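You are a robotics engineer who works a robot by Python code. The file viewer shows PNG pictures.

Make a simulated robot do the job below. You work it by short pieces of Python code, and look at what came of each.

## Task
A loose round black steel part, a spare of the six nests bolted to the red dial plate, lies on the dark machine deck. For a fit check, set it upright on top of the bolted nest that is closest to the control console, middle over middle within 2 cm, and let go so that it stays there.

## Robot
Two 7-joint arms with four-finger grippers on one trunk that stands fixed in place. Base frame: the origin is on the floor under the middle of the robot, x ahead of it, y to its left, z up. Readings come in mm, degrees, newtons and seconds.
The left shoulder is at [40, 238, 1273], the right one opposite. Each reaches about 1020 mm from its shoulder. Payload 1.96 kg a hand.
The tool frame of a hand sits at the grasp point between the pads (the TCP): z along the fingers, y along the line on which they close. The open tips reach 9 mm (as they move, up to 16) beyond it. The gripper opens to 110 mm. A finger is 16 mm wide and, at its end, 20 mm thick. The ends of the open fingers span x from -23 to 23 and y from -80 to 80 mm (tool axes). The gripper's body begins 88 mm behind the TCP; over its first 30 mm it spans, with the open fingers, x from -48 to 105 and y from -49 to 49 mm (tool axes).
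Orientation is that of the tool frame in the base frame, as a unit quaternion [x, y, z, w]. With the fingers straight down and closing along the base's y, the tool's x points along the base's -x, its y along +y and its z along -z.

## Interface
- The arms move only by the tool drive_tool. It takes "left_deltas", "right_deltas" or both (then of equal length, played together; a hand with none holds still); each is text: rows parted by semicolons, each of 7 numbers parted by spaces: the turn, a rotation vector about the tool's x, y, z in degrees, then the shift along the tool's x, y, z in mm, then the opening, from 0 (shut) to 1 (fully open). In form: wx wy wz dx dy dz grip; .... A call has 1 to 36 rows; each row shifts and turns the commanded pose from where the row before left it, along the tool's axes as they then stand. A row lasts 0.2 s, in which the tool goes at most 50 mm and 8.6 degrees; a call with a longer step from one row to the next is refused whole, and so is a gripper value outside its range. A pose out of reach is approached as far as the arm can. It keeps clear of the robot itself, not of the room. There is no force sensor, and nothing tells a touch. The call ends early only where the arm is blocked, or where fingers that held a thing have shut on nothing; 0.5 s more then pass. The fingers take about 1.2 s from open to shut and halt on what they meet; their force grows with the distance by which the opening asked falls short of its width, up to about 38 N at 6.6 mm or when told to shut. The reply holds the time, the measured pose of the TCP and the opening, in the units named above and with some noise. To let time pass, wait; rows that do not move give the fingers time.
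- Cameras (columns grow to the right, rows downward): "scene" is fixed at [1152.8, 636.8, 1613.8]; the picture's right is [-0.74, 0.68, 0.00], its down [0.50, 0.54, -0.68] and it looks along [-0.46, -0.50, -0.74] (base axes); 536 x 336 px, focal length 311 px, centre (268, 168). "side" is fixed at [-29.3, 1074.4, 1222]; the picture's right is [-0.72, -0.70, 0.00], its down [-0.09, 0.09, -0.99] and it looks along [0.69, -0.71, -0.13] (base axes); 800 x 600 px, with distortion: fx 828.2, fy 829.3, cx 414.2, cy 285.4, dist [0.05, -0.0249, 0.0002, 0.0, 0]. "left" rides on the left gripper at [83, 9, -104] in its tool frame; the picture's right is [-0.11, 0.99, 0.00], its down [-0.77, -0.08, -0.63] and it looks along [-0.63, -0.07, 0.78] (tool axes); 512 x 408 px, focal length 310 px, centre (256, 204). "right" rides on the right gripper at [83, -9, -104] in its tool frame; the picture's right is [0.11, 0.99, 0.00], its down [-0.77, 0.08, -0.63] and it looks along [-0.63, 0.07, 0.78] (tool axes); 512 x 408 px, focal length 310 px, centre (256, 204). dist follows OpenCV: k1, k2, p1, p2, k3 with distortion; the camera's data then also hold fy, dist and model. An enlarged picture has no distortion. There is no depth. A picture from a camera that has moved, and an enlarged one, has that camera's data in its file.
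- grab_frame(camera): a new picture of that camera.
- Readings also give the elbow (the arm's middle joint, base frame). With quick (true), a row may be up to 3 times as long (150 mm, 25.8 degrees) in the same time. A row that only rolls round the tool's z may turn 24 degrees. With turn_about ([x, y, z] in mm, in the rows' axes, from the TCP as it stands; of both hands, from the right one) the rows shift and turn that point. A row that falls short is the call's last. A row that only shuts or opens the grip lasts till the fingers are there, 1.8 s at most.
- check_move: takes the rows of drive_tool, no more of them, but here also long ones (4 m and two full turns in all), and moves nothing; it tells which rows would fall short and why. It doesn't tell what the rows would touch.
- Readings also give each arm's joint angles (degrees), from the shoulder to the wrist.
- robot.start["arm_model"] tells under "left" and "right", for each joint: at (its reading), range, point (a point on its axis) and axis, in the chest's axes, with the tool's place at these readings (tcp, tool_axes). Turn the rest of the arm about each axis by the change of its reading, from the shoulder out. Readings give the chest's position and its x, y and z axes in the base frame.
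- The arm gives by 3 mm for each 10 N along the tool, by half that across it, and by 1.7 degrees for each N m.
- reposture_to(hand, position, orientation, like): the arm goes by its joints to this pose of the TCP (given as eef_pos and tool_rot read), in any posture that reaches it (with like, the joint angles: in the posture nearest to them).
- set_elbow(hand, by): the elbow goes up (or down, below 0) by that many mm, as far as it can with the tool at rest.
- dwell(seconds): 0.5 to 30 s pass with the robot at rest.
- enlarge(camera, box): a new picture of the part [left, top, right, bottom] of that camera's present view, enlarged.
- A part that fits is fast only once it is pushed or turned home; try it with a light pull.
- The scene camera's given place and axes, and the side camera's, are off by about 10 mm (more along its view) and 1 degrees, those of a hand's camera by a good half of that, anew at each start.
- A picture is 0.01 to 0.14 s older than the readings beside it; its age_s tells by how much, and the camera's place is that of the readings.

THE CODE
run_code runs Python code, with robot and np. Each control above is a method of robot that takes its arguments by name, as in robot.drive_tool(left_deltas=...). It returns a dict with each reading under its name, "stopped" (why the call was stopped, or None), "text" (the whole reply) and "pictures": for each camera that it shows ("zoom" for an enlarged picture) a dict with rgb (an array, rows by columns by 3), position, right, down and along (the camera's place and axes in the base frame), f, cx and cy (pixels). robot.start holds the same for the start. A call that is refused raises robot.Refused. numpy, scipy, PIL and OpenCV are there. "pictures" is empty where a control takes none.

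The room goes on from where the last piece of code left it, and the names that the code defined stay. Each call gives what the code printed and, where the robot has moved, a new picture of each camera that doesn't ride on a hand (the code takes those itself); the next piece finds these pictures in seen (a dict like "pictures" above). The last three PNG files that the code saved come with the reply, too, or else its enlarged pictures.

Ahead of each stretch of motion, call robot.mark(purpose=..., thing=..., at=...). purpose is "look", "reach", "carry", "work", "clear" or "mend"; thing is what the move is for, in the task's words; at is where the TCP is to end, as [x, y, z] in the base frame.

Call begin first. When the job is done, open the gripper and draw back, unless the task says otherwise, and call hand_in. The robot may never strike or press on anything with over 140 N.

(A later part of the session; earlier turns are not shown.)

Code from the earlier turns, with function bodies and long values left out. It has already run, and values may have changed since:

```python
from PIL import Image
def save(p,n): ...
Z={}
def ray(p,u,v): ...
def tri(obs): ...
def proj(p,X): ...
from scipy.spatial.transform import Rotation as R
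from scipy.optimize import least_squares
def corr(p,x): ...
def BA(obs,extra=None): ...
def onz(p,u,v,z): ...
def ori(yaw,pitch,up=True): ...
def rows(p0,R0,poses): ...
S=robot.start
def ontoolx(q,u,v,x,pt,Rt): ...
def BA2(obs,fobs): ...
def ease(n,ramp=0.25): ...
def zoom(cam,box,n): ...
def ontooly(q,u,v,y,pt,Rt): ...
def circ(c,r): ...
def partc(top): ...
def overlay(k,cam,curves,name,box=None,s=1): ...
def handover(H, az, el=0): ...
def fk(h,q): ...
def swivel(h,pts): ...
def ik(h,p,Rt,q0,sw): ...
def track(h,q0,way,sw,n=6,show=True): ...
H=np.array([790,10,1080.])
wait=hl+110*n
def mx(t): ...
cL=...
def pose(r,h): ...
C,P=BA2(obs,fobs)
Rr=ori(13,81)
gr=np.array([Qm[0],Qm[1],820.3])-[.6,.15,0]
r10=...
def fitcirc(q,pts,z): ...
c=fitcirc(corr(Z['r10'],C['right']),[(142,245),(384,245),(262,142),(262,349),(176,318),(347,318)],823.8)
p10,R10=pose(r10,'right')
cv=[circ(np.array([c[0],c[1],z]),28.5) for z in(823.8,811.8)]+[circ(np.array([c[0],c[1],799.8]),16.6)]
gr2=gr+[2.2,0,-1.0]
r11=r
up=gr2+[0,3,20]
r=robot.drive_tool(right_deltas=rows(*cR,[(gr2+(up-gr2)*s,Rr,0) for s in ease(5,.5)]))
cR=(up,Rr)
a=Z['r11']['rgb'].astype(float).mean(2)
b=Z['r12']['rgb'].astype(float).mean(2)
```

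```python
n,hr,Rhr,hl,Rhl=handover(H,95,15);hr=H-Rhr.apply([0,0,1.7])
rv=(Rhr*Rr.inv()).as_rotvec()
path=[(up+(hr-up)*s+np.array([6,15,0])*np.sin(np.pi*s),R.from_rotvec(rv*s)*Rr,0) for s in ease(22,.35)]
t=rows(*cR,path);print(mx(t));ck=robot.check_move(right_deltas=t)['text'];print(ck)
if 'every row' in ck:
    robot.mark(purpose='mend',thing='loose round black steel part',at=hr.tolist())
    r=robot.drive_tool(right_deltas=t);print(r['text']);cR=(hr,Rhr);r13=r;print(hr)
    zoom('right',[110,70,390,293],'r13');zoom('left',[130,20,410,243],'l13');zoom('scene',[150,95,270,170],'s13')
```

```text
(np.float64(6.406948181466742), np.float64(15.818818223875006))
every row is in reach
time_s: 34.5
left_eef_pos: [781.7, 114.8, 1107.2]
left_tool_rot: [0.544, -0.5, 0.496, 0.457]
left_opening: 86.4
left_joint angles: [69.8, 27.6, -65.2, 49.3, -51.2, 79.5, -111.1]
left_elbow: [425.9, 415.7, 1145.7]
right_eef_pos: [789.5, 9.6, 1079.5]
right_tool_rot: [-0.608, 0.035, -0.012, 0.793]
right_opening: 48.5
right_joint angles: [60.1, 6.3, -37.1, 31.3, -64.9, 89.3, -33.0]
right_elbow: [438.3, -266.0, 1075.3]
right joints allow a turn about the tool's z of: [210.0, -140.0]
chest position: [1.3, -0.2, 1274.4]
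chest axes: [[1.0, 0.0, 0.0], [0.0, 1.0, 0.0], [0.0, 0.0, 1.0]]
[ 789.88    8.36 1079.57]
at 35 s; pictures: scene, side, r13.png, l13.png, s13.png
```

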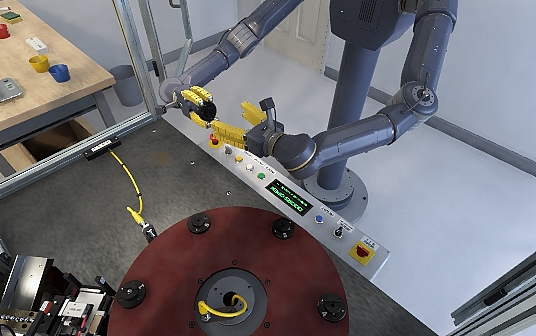

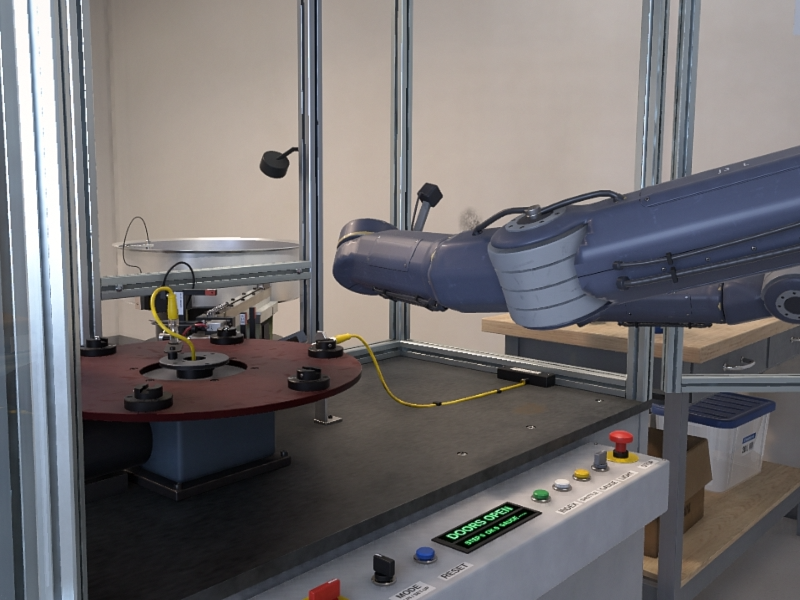

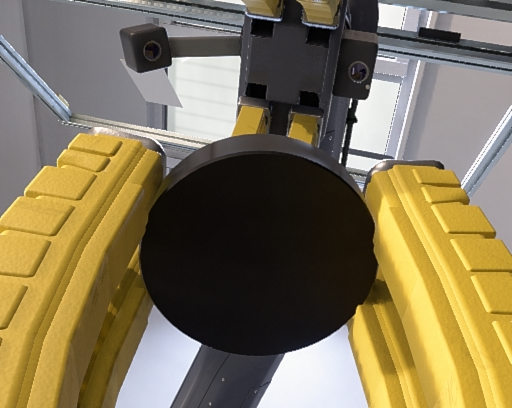

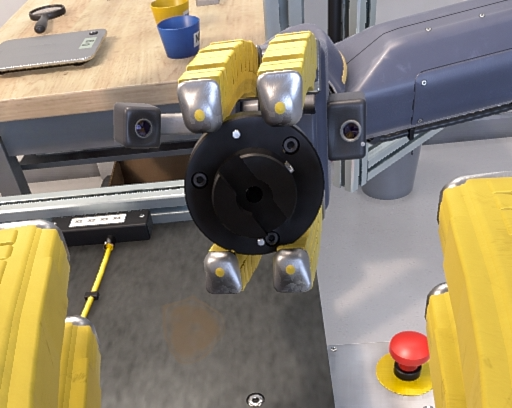

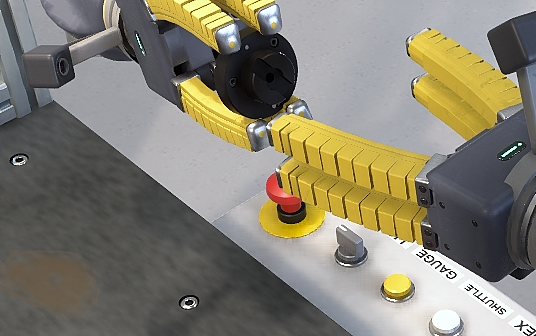

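```python
p13,R13=pose(r13,'right');p11,R11=pose(r11,'right')
nT=R11.inv().apply([0,0,-1]);nm=R13.apply(nT)
def circ3(c,n,r):
    a=np.cross(n,[1,.2,.1]);a/=np.linalg.norm(a);b=np.cross(n,a);t=np.linspace(0,2*np.pi,60)[:,None];return c+r*(np.cos(t)*a+np.sin(t)*b)
def part3(c,n):return [circ3(c-6*n,n,28.5),circ3(c+6*n,n,28.5),circ3(c+18*n,n,16.6)]
Hm=p13+R13.apply([0,0,1.7]);print(Hm,nm,n)
cv=part3(Hm,nm)
overlay('l13','left',cv,'o1.png',(130,60,380,310),3);overlay('s13','scene',cv,'o2.png',(160,0,350,160),4);overlay('r13','right',cv,'o3.png',(100,100,420,380),2)
print(tri([(corr(Z['l13'],C['left']),253,196),(corr(Z['s13'],C['scene']),274,77)]),Hm+18*nm)
```

```text
[ 789.62   11.24 1079.94] [-0.08  0.96  0.26] [-0.08  0.96  0.26]
(array([ 788.5,   28. , 1085.8]), [0.4, 0.4]) [ 788.09   28.55 1084.63]
at 35 s; pictures: o1.png, o2.png, o3.png
```

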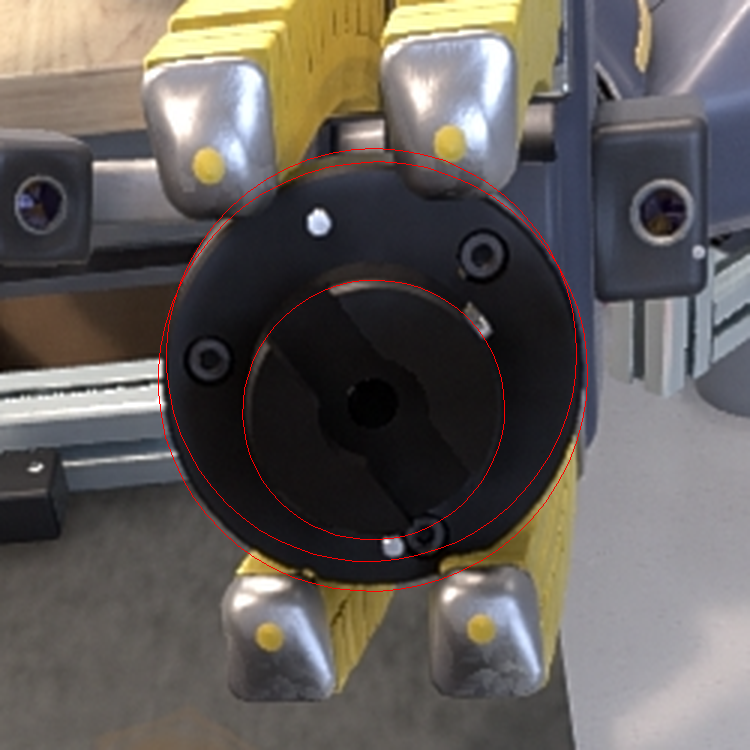

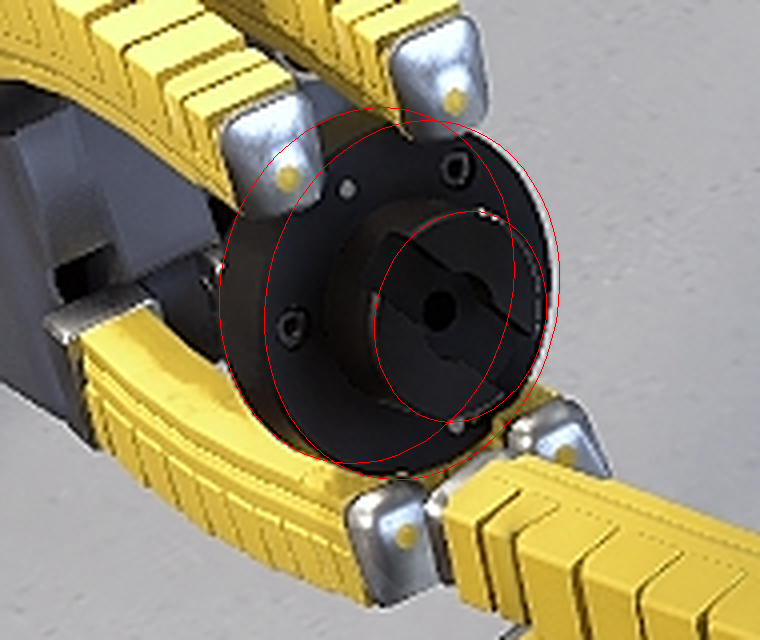

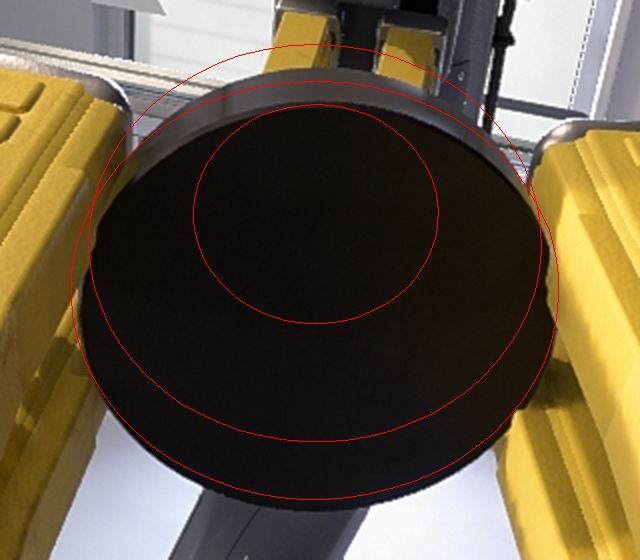

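```python
Hc=Hm-1.2*nm
hl=Hc-Rhl.apply([1.5,0,-1])
path=[(wait+(hl-wait)*s,Rhl,.78-.08*s) for s in ease(10,.45)]
t=rows(*cL,path);ck=robot.check_move(left_deltas=t+'; 0 0 0 0 0 0 0.44')['text'];print(ck)
if 'every row' in ck:
    robot.mark(purpose='mend',thing='loose round black steel part',at=hl.tolist())
    r=robot.drive_tool(left_deltas=t);print(r['text']);cL=(hl,Rhl);r14=r;print(hl)
    zoom('right',[110,70,390,293],'r14');zoom('left',[130,80,410,303],'l14');zoom('scene',[170,82,266,142],'s14')
    p14,R14=pose(r14,'left');print(R14.inv().apply(Hc-p14))
```

```text
every row is in reach
time_s: 37.0
left_eef_pos: [788.9, 9.9, 1077.8]
left_tool_rot: [0.544, -0.499, 0.497, 0.456]
left_opening: 76.9
left_joint angles: [68.0, 18.3, -64.8, 46.6, -51.8, 71.4, -109.1]
left_elbow: [439.9, 349.8, 1123.5]
right_eef_pos: [789.6, 9.6, 1079.5]
right_tool_rot: [-0.609, 0.035, -0.012, 0.792]
right_opening: 48.5
right_joint angles: [60.1, 6.3, -37.1, 31.3, -64.9, 89.3, -33.0]
right_elbow: [438.3, -266.0, 1075.3]
left joints allow a turn about the tool's z of: [60.0, -320.0]
chest position: [1.4, -0.2, 1274.4]
chest axes: [[1.0, 0.0, -0.0001], [0.0, 1.0, 0.0], [0.0001, 0.0, 1.0]]
[ 789.8     9.22 1078.04]
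[ 1.81 -0.83 -0.28]
at 37 s; pictures: scene, side, r14.png, l14.png, s14.png
```

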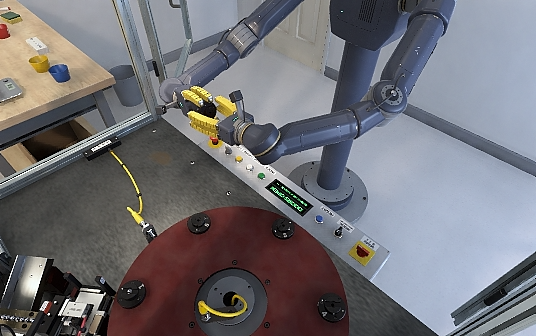

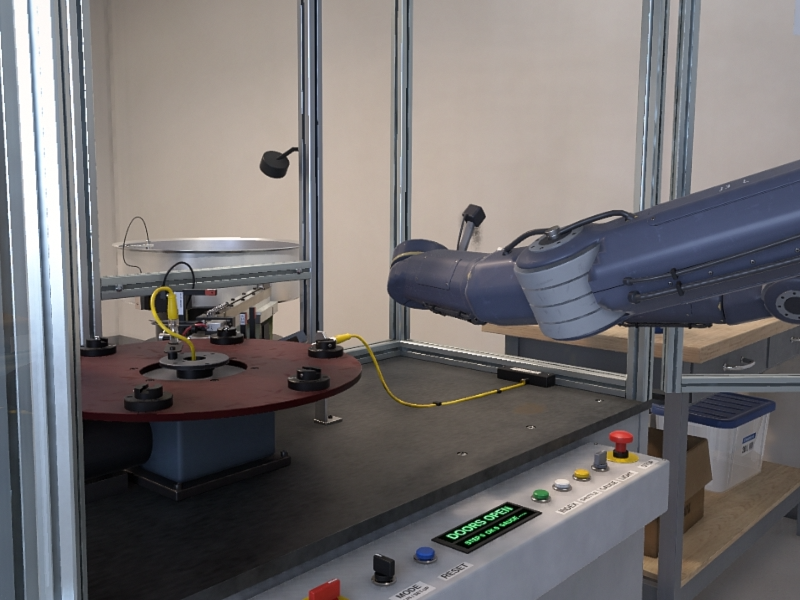

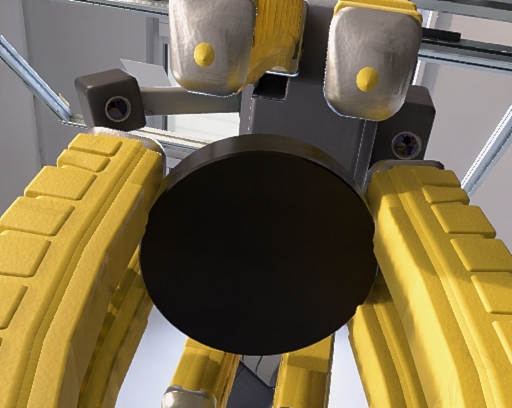

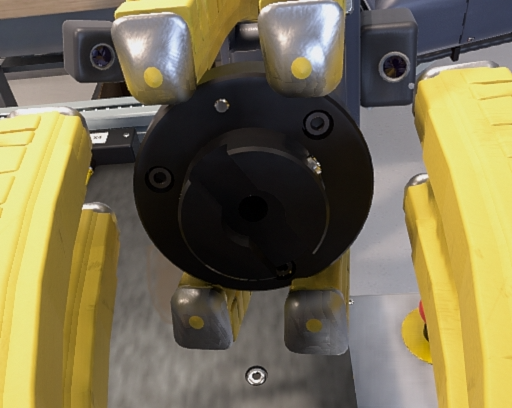

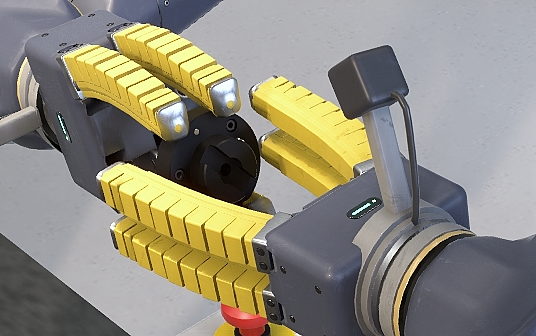

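```python
qL_=corr(Z['l14'],C['left']);qR_=corr(Z['r14'],C['right']);qS=corr(Z['s14'],C['scene'])
def inL(X):return R14.inv().apply(X-p14).round(1)
print('pin',inL(tri([(qL_,222,105),(qS,196,131)])[0]),'hole',inL(tri([(qL_,254,208),(qS,226,168)])[0]))
print('rdot',inL(tri([(qL_,153,78),(qS,178,129)])[0]),inL(tri([(qL_,301,68),(qS,230,104)])[0]))
# left fingertip dots as the right camera sees them
for uv in [(204,54),(367,79)]:print(ontooly(qR_,*uv,-46,p14,R14))
cv=part3(Hc,nm)
for sy in(-1,1):
    for x in(-15,15):cv.append(p14+R14.apply([[x-8,sy*38.5,9],[x+8,sy*38.5,9],[x+8,sy*39,-5],[x-8,sy*39,-5],[x-8,sy*38.5,9]]))
overlay('l14','left',cv,'o1.png',(50,30,470,330),2);overlay('s14','scene',cv,'o2.png',(80,60,330,280),3);overlay('r14','right',cv,'o3.png',(100,0,450,408),2)
```

```text
pin [24.5 -6.1 -2.7] hole [  5.6  -1.2 -15. ]
rdot [ 33.6 -18.6  -6.7] [ 35.3  10.3 -12.2]
[ 15.2 -46.    9.1]
[-15.9 -46.    9.6]
at 37 s; pictures: o1.png, o2.png, o3.png
```

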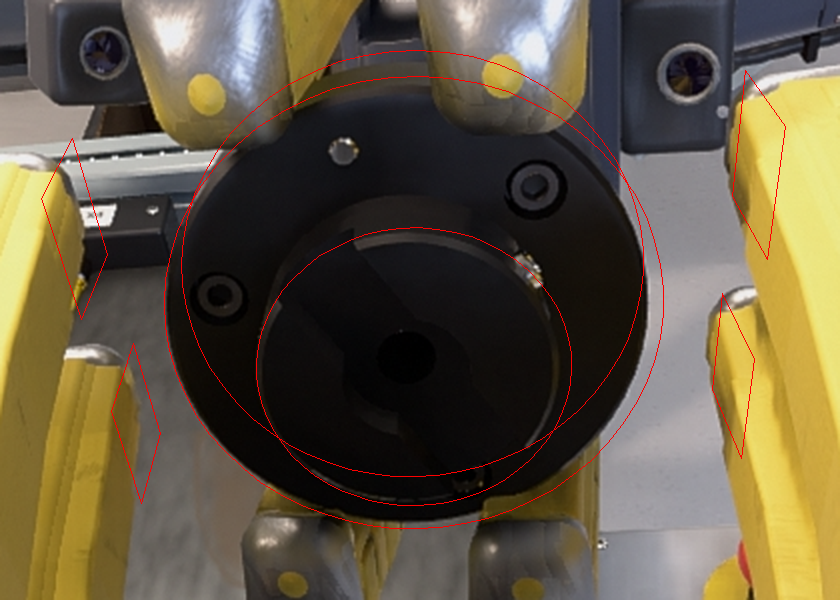

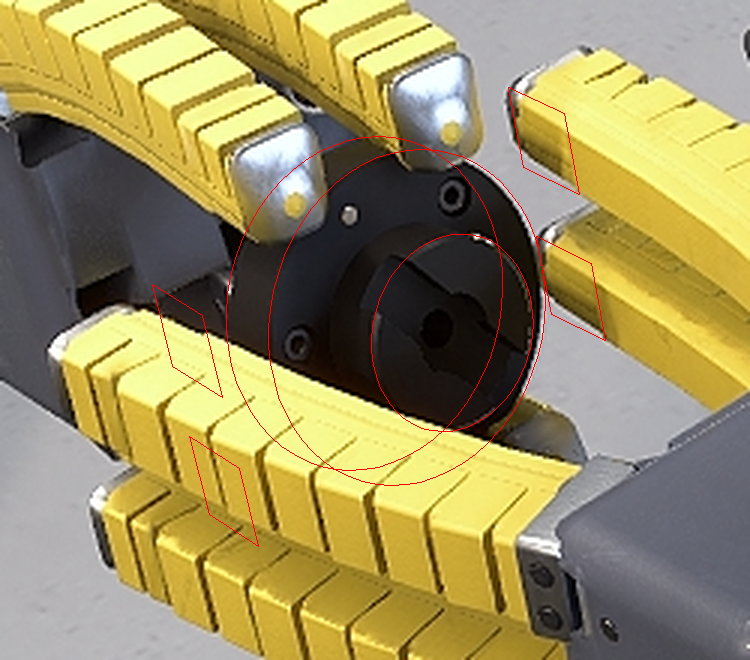

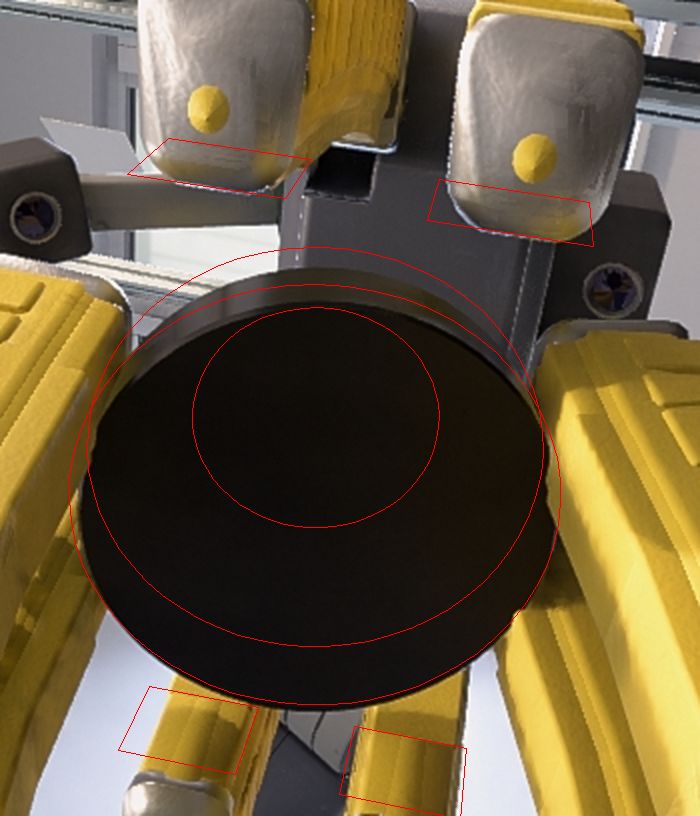

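```python
hl2=hl+Rhl.apply([.6,-.8,.3])
robot.mark(purpose='mend',thing='loose round black steel part',at=hl2.tolist())
r=robot.drive_tool(left_deltas=rows(*cL,[(hl2,Rhl,.62),(hl2,Rhl,0)]));print(r['text']);cL=(hl2,Rhl);r15=r
zoom('right',[110,70,390,293],'r15');zoom('left',[130,80,410,303],'l15');zoom('scene',[170,82,266,142],'s15')
```

```text
time_s: 38.5
left_eef_pos: [789.2, 8.9, 1078.1]
left_tool_rot: [0.544, -0.499, 0.498, 0.455]
left_opening: 48.3
left_joint angles: [68.0, 18.3, -64.7, 46.5, -51.8, 71.6, -109.4]
left_elbow: [442.0, 347.8, 1124.2]
right_eef_pos: [789.9, 9.4, 1079.2]
right_tool_rot: [-0.609, 0.036, -0.012, 0.792]
right_opening: 48.5
right_joint angles: [60.1, 6.3, -37.1, 31.3, -64.8, 89.3, -33.0]
right_elbow: [438.3, -266.0, 1075.3]
left joints allow a turn about the tool's z of: [60.0, -320.0]
chest position: [1.4, -0.2, 1274.4]
chest axes: [[1.0, 0.0, -0.0001], [0.0, 1.0, 0.0], [0.0001, 0.0, 1.0]]
at 39 s; pictures: scene, side, r15.png, l15.png, s15.png
```

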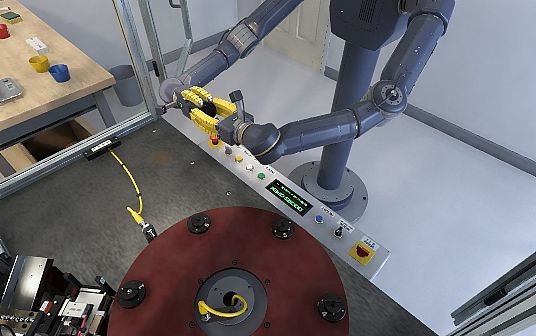

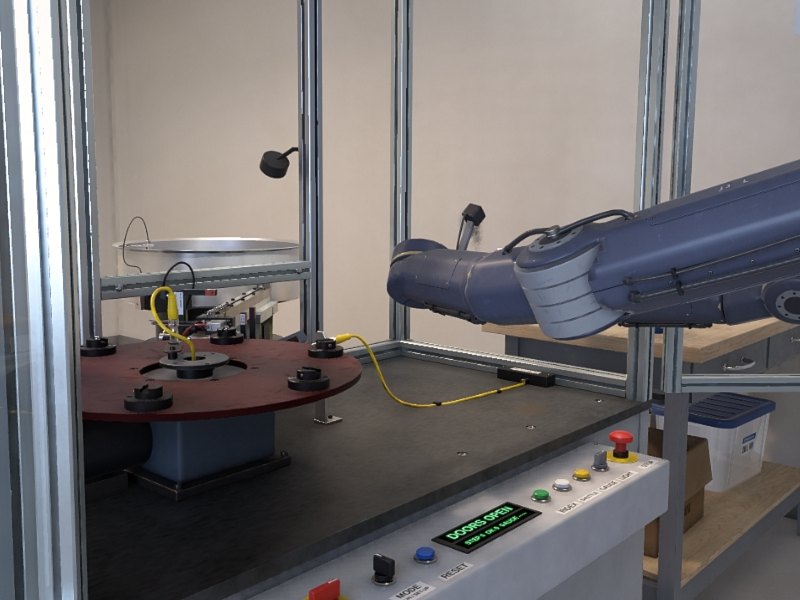

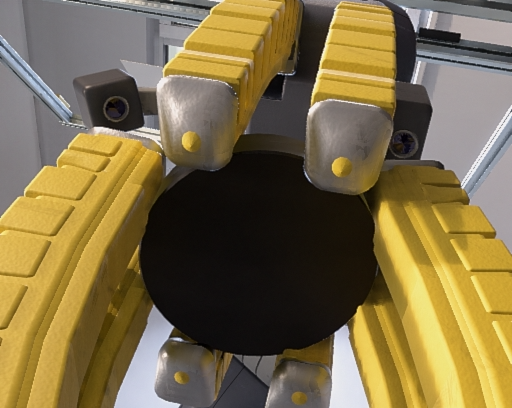

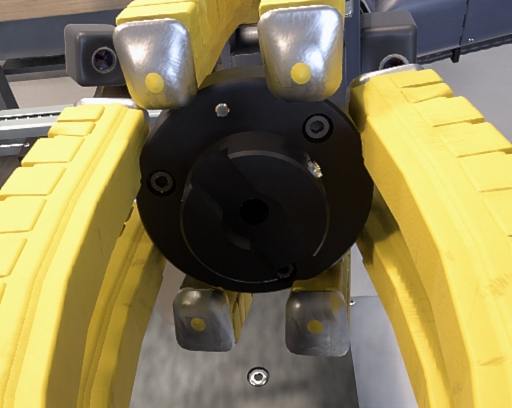

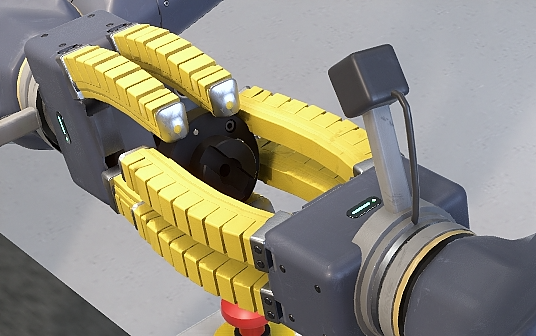

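```python
robot.mark(purpose='mend',thing='loose round black steel part',at=hr.tolist())
r=robot.drive_tool(right_deltas='0 0 0 0 0 0 0.68');print(r['left_opening'],r['right_opening'],r['left_eef_pos'],r['stopped']);r16=r
zoom('right',[110,70,390,293],'r16');zoom('left',[130,80,410,303],'l16')
def cmp(k1,k2):
    a=Z[k1]['rgb'].astype(float).mean(2);b=Z[k2]['rgb'].astype(float).mean(2)
    Image.fromarray((255*(np.stack([a,b,b],-1)/255)**.5).astype('uint8')).resize((1024,816)).save('cmp.png')
cmp('l15','l16')
```

```text
48.3 75.9 [789.3, 10.2, 1077.5] None
at 40 s; pictures: scene, side, r16.png, l16.png, cmp.png
```

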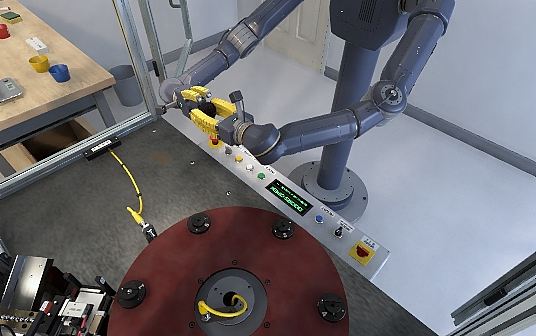

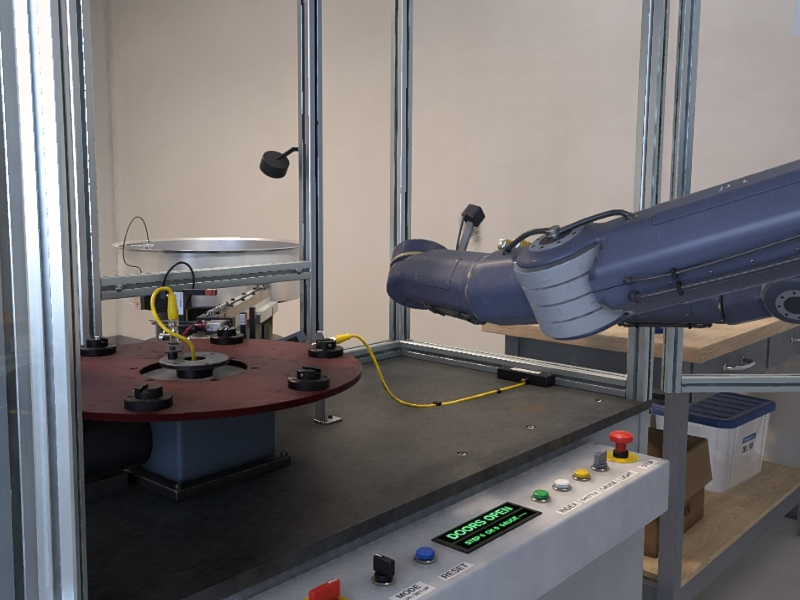

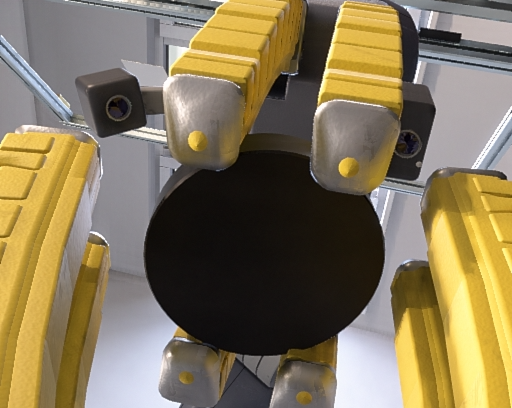

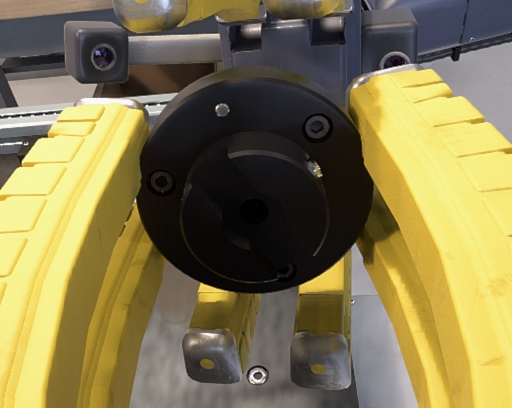

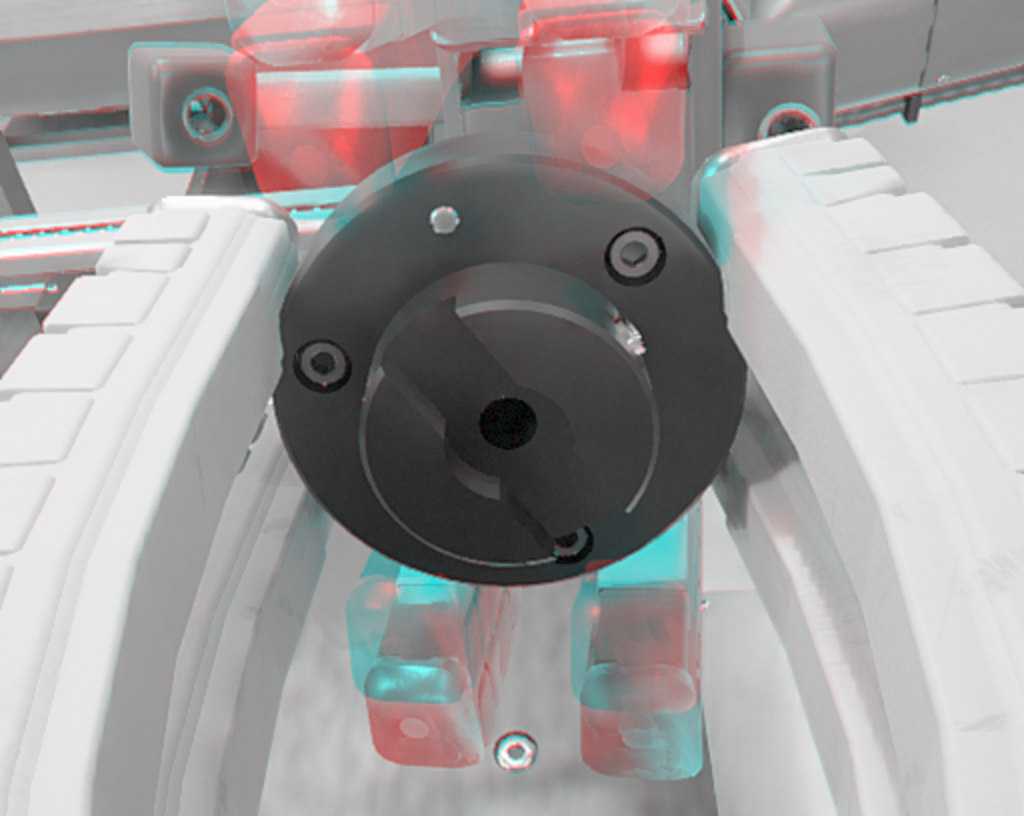

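```python
offL=np.array([1.0,-.3,4.9]);Rp=ori(0,80)
hov=P['n5']+[0,0,25]-Rp.apply(offL);print(hov)
B=np.array([hl2,hl2+150*nm,[838,345,1110],hov])
tt=np.linspace(0,1,400)[:,None];cur=(1-tt)**3*B[0]+3*(1-tt)**2*tt*B[1]+3*(1-tt)*tt*tt*B[2]+tt**3*B[3]
L=np.r_[0,np.cumsum(np.linalg.norm(np.diff(cur,axis=0),axis=1))]
rv=(Rp*Rhl.inv()).as_rotvec()
sp=ease(28,.35);sr=np.r_[np.zeros(6),ease(22,.35)]
path=[(np.array([np.interp(s*L[-1],L,cur[:,i]) for i in range(3)]),R.from_rotvec(rv*u)*Rhl,0) for s,u in zip(sp,sr)]
print(np.array([np.r_[p[0],p[0]-228*p[1].apply([0,0,1])] for p in path]).round()[::2])
t=rows(*cL,path);print(mx(t))
ck=robot.check_move(left_deltas=t+'; '+rows(hov,Rp,[(hov-[0,0,28],Rp,0),(hov+[-10,0,50],Rp,.8)]))['text'];print(ck)
if 'every row' in ck:
    robot.mark(purpose='carry',thing='loose round black steel part',at=hov.tolist())
    r=robot.drive_tool(left_deltas=t);print(r['text']);cL=(hov,Rp);r17=r
    zoom('left',[130,50,410,273],'l17');zoom('side',[250,315,370,405],'d17');zoom('scene',[243,197,327,250],'s17')
```

```text
[ 839.58  376.91 1003.28]
[[ 790.   10. 1079.  771.  237. 1099.]
 [ 790.   22. 1082.  770.  249. 1102.]
 [ 789.   45. 1087.  769.  272. 1107.]
 [ 789.   77. 1093.  768.  303. 1114.]
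 [ 792.  114. 1098.  758.  337. 1131.]
 [ 796.  153. 1100.  743.  368. 1156.]
 [ 802.  192. 1100.  727.  390. 1186.]
 [ 809.  231. 1096.  719.  404. 1214.]
 [ 817.  269. 1089.  720.  412. 1238.]
 [ 825.  305. 1077.  729.  414. 1252.]
 [ 832.  337. 1058.  746.  411. 1256.]
 [ 837.  360. 1036.  768.  400. 1250.]
 [ 839.  372. 1016.  787.  387. 1238.]
 [ 840.  376. 1005.  799.  378. 1229.]]
(np.float64(6.601556634612779), np.float64(19.687308068905715))
every row is in reach
time_s: 45.6
left_eef_pos: [840.2, 376.3, 1003.8]
left_tool_rot: [0.996, 0.0, 0.087, -0.003]
left_opening: 48.3
left_joint angles: [92.9, 22.8, -116.6, 31.7, -91.5, 82.1, -17.0]
left_elbow: [462.2, 383.4, 1279.5]
right_eef_pos: [789.2, 8.4, 1079.3]
right_tool_rot: [-0.608, 0.036, -0.012, 0.793]
right_opening: 75.9
right_joint angles: [60.1, 6.2, -37.1, 31.1, -64.8, 89.3, -33.0]
right_elbow: [437.3, -266.6, 1080.0]
left joints allow a turn about the tool's z of: [150.0, -190.0]
chest position: [1.5, -0.4, 1274.4]
chest axes: [[1.0, -0.0001, -0.0002], [0.0001, 1.0, 0.0002], [0.0002, -0.0002, 1.0]]
at 46 s; pictures: scene, side, l17.png, d17.png, s17.png
```

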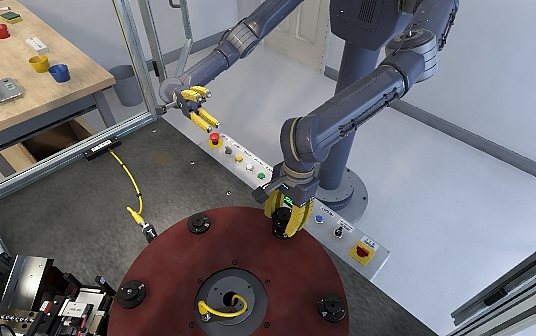

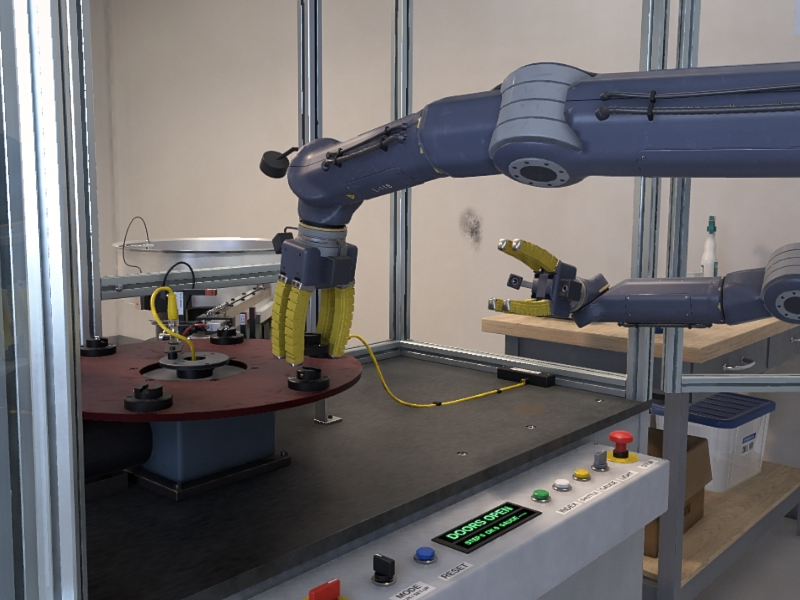

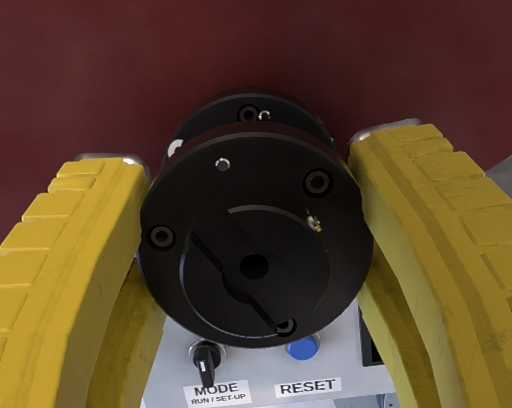

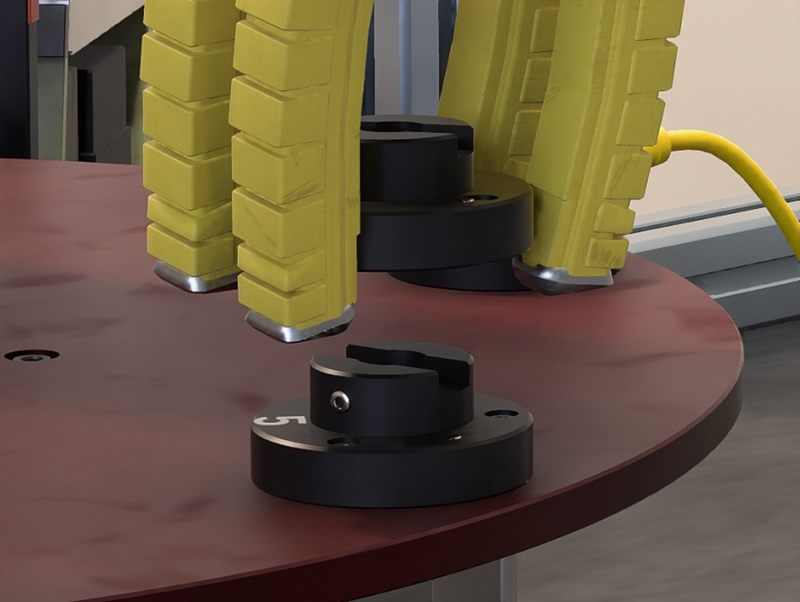

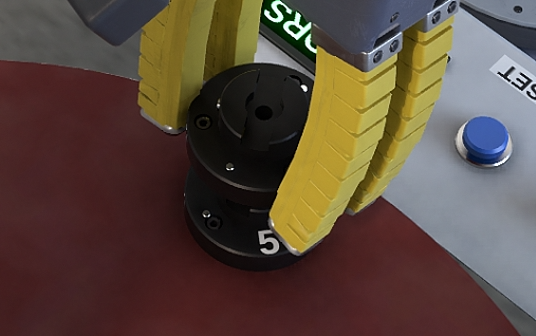

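```python
qd=corr(Z['d17'],C['side']);qs=corr(Z['s17'],C['scene'])
T=tri([(qd,392,129),(qs,263.5,105)]);N=tri([(qd,392,359),(corr(Z['s_nest'],C['scene']),271,131)]);print(T,N,T[0]-N[0])
cv=partc(T[0])+partc(N[0])
overlay('d17','side',cv,'o1.png',(220,90,600,530),2);overlay('s17','scene',cv,'o2.png',(160,40,360,290),3)
```

```text
(array([ 841.7,  376.7, 1020.5]), [0.0, 0.0]) (array([841.3, 377.3, 973.4]), [0.1, 0.1]) [ 0.4 -0.6 47.1]
at 46 s; pictures: o1.png, o2.png
```

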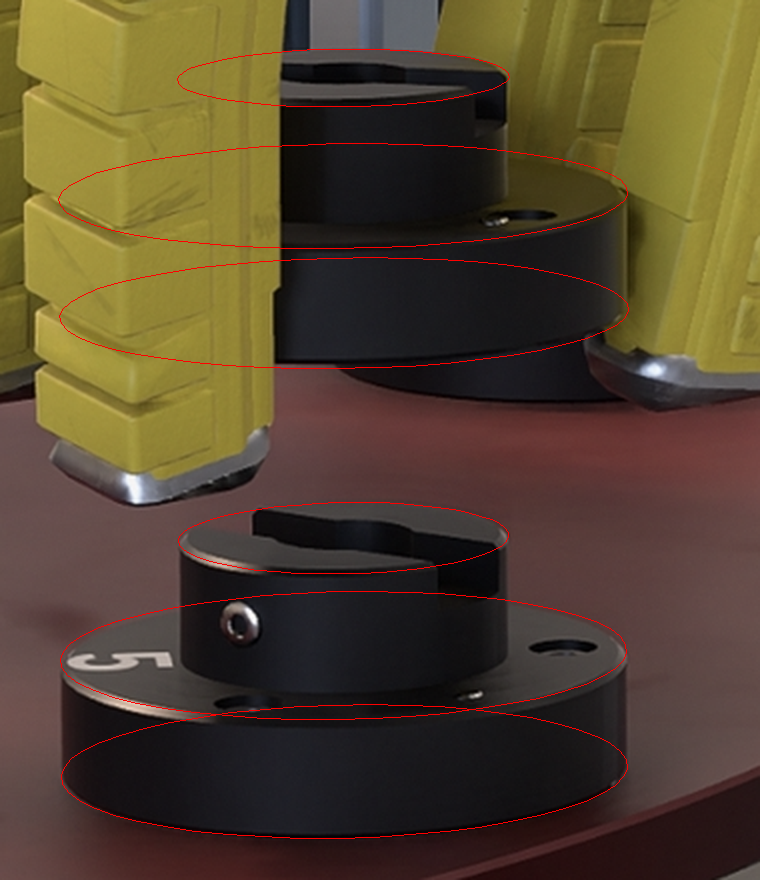

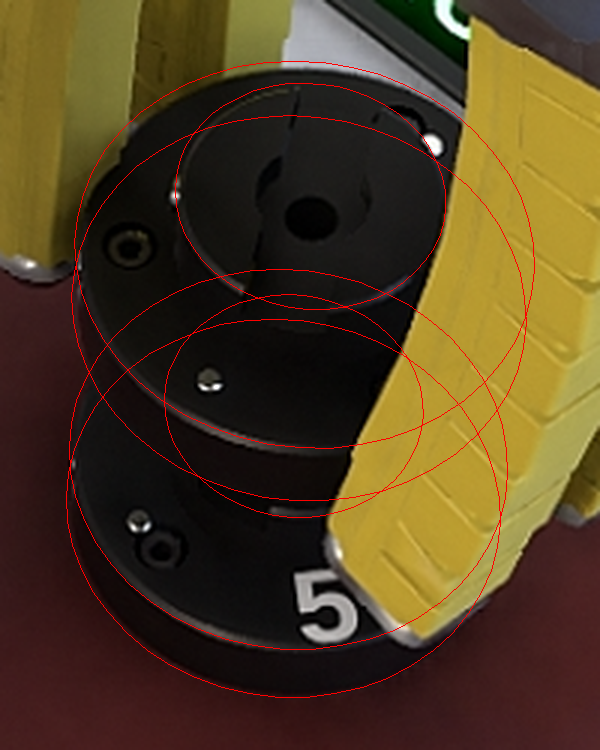

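```python
pl=hov+[-.3,.4,-24.3]
robot.mark(purpose='carry',thing='loose round black steel part',at=pl.tolist())
r=robot.drive_tool(left_deltas=rows(*cL,[(hov+(pl-hov)*s,Rp,0) for s in ease(7,.5)]));cL=(pl,Rp);r18=r
print(r['left_eef_pos'],r['left_opening'],pl,r['stopped'])
zoom('left',[130,50,410,273],'l18');zoom('side',[250,315,370,405],'d18');zoom('scene',[243,197,327,250],'s18')
```

```text
[840.7, 376.9, 981.1] 48.3 [839.28 377.31 978.98] None
at 47 s; pictures: scene, side, l18.png, d18.png, s18.png
```

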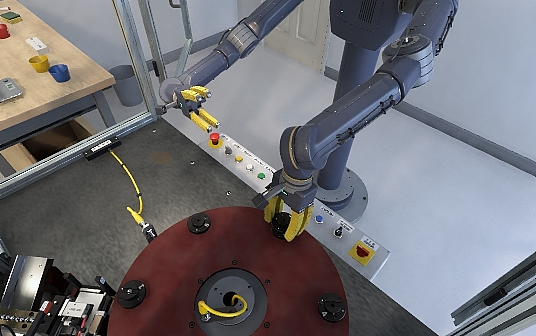

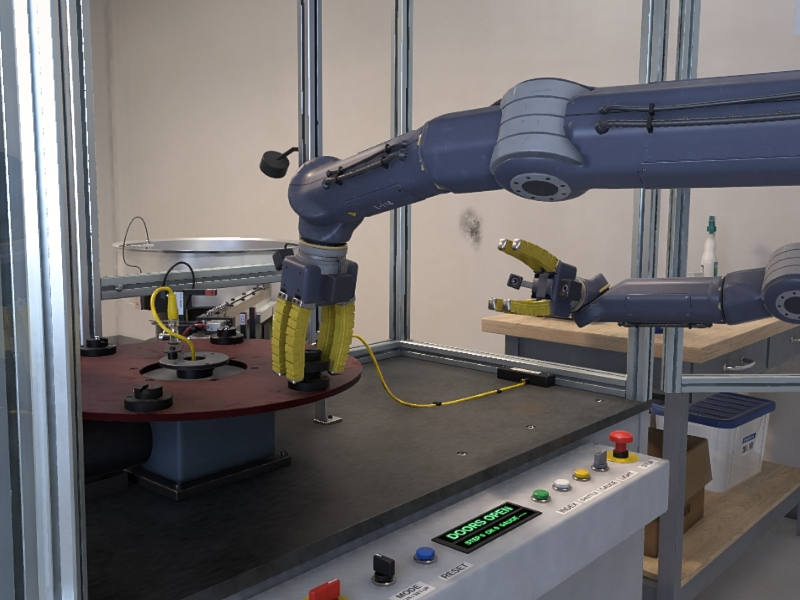

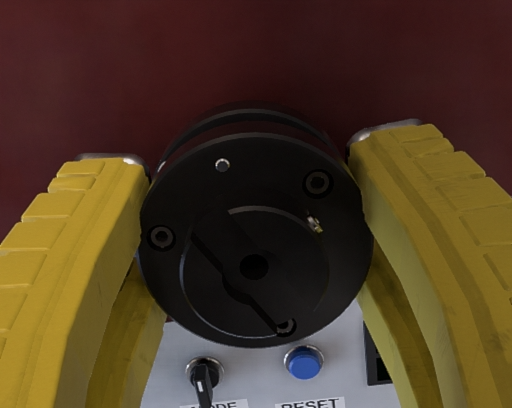

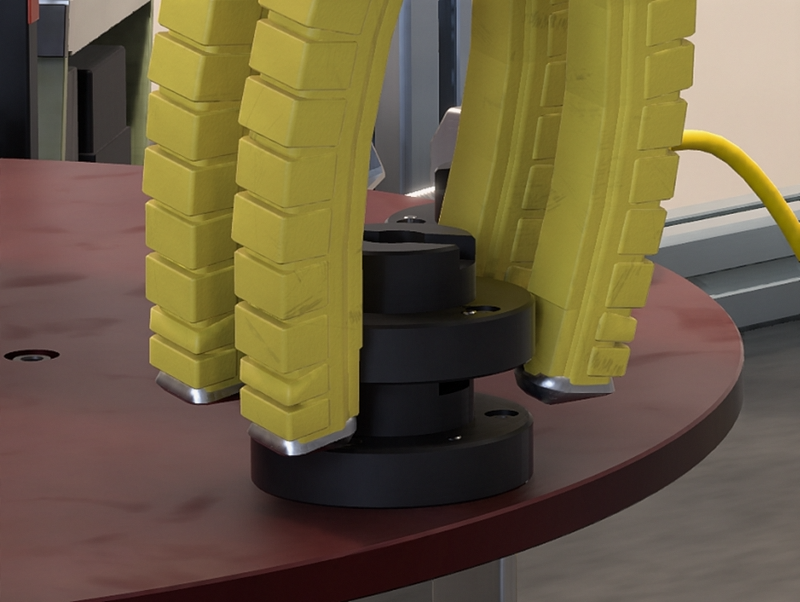

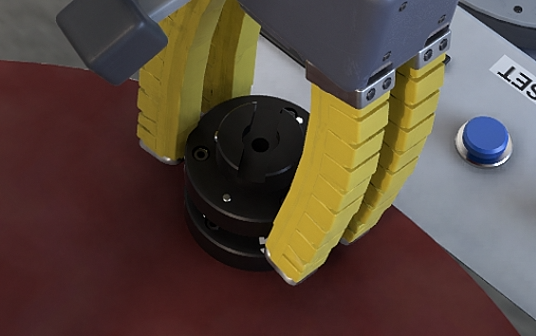

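```python
out=pl+[-70,0,120]
path=[(pl,Rp,.8)]+[(pl+(out-pl)*[s*s,s,s],Rp,.8) for s in ease(9,.4)]
t=rows(*cL,path);ck=robot.check_move(left_deltas=t)['text'];print(ck)
if 'every row' in ck:
    robot.mark(purpose='clear',thing='loose round black steel part',at=out.tolist())
    r=robot.drive_tool(left_deltas=t);print(r['left_eef_pos'],r['left_opening'],r['stopped'])
    zoom('side',[250,315,370,405],'d19');zoom('scene',[243,197,327,250],'s19');zoom('side',[290,400,670,600],'con')
```

```text
every row is in reach
[768.9, 377.5, 1097.9] 88.3 None
at 50 s; pictures: scene, side, d19.png, s19.png, con.png
```

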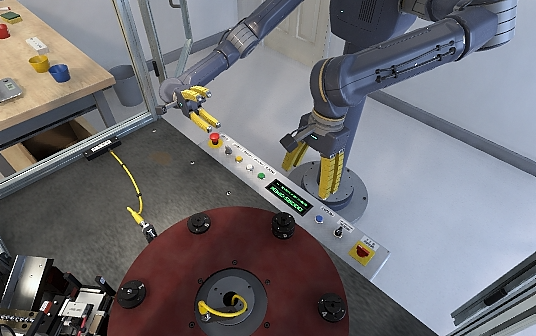

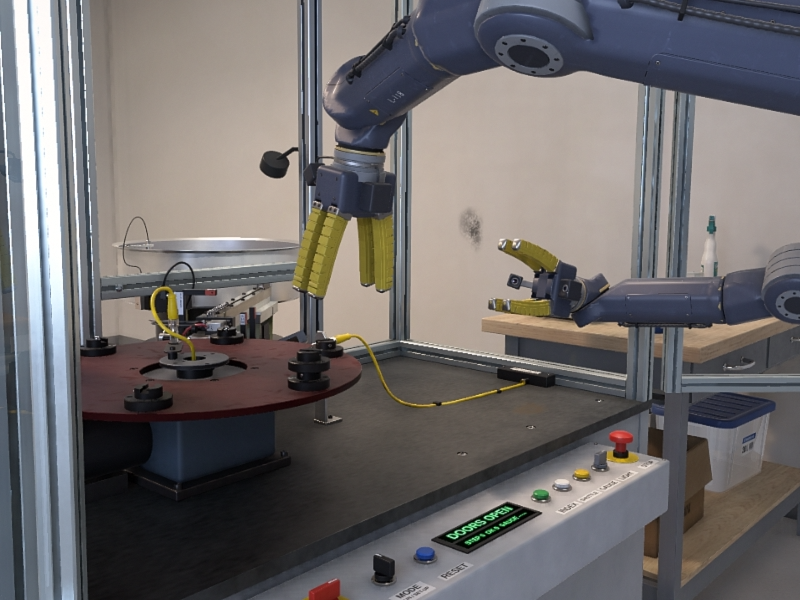

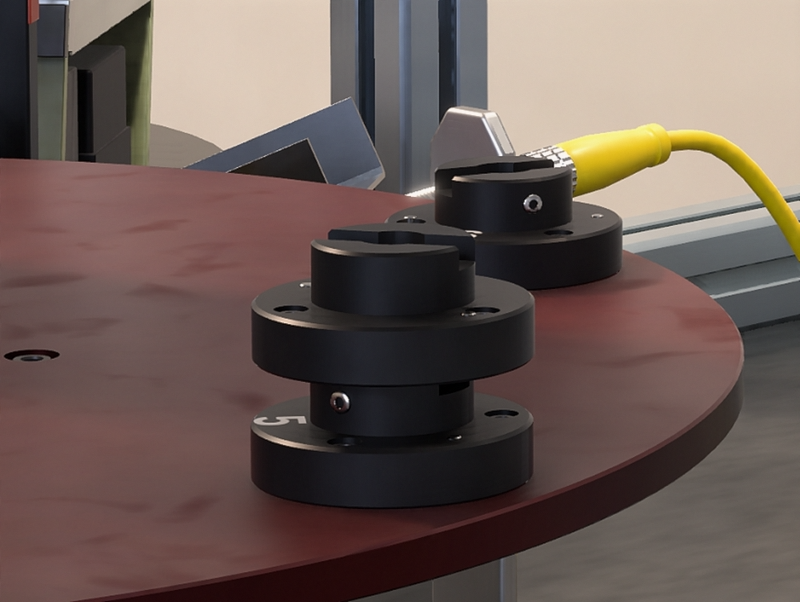

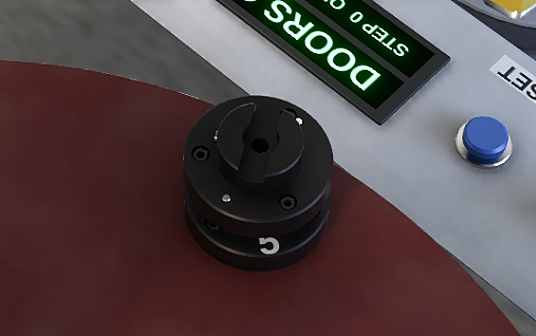

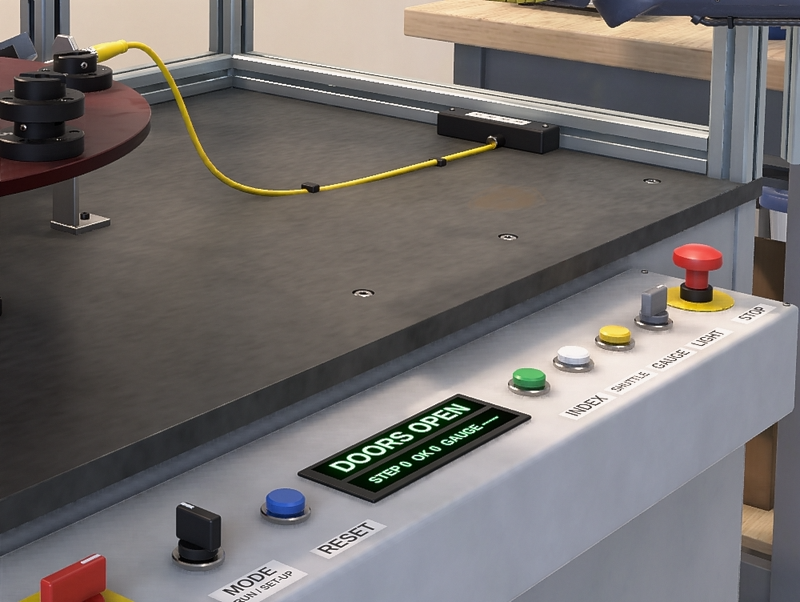

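```python
T=tri([(corr(Z['d19'],C['side']),393.5,240),(corr(Z['s19'],C['scene']),260.5,138.5)]);print(T,T[0]-N[0])
qs=corr(S['pictures']['scene'],C['scene']);u=P['blue'][:2]-P['yel'][:2];u/=np.linalg.norm(u)
for nme,uv in [('5',(283.4,224.5)),('6',(198,219.5)),('4',(334,304))]:
    X=onz(qs,*uv,973.5);d=X[:2]-P['yel'][:2];print(nme,X.round(),round(abs(d[0]*u[1]-d[1]*u[0])))
```

```text
(array([841.3, 376.7, 997.8]), [0.1, 0.1]) [ 0.  -0.6 24.4]
5 [841. 377. 974.] 201
6 [987. 226. 974.] 337
4 [897. 580. 974.] 269
at 50 s; pictures: none, as the robot has not moved
```

Request:
hand_in()

```text
Handed in.
```

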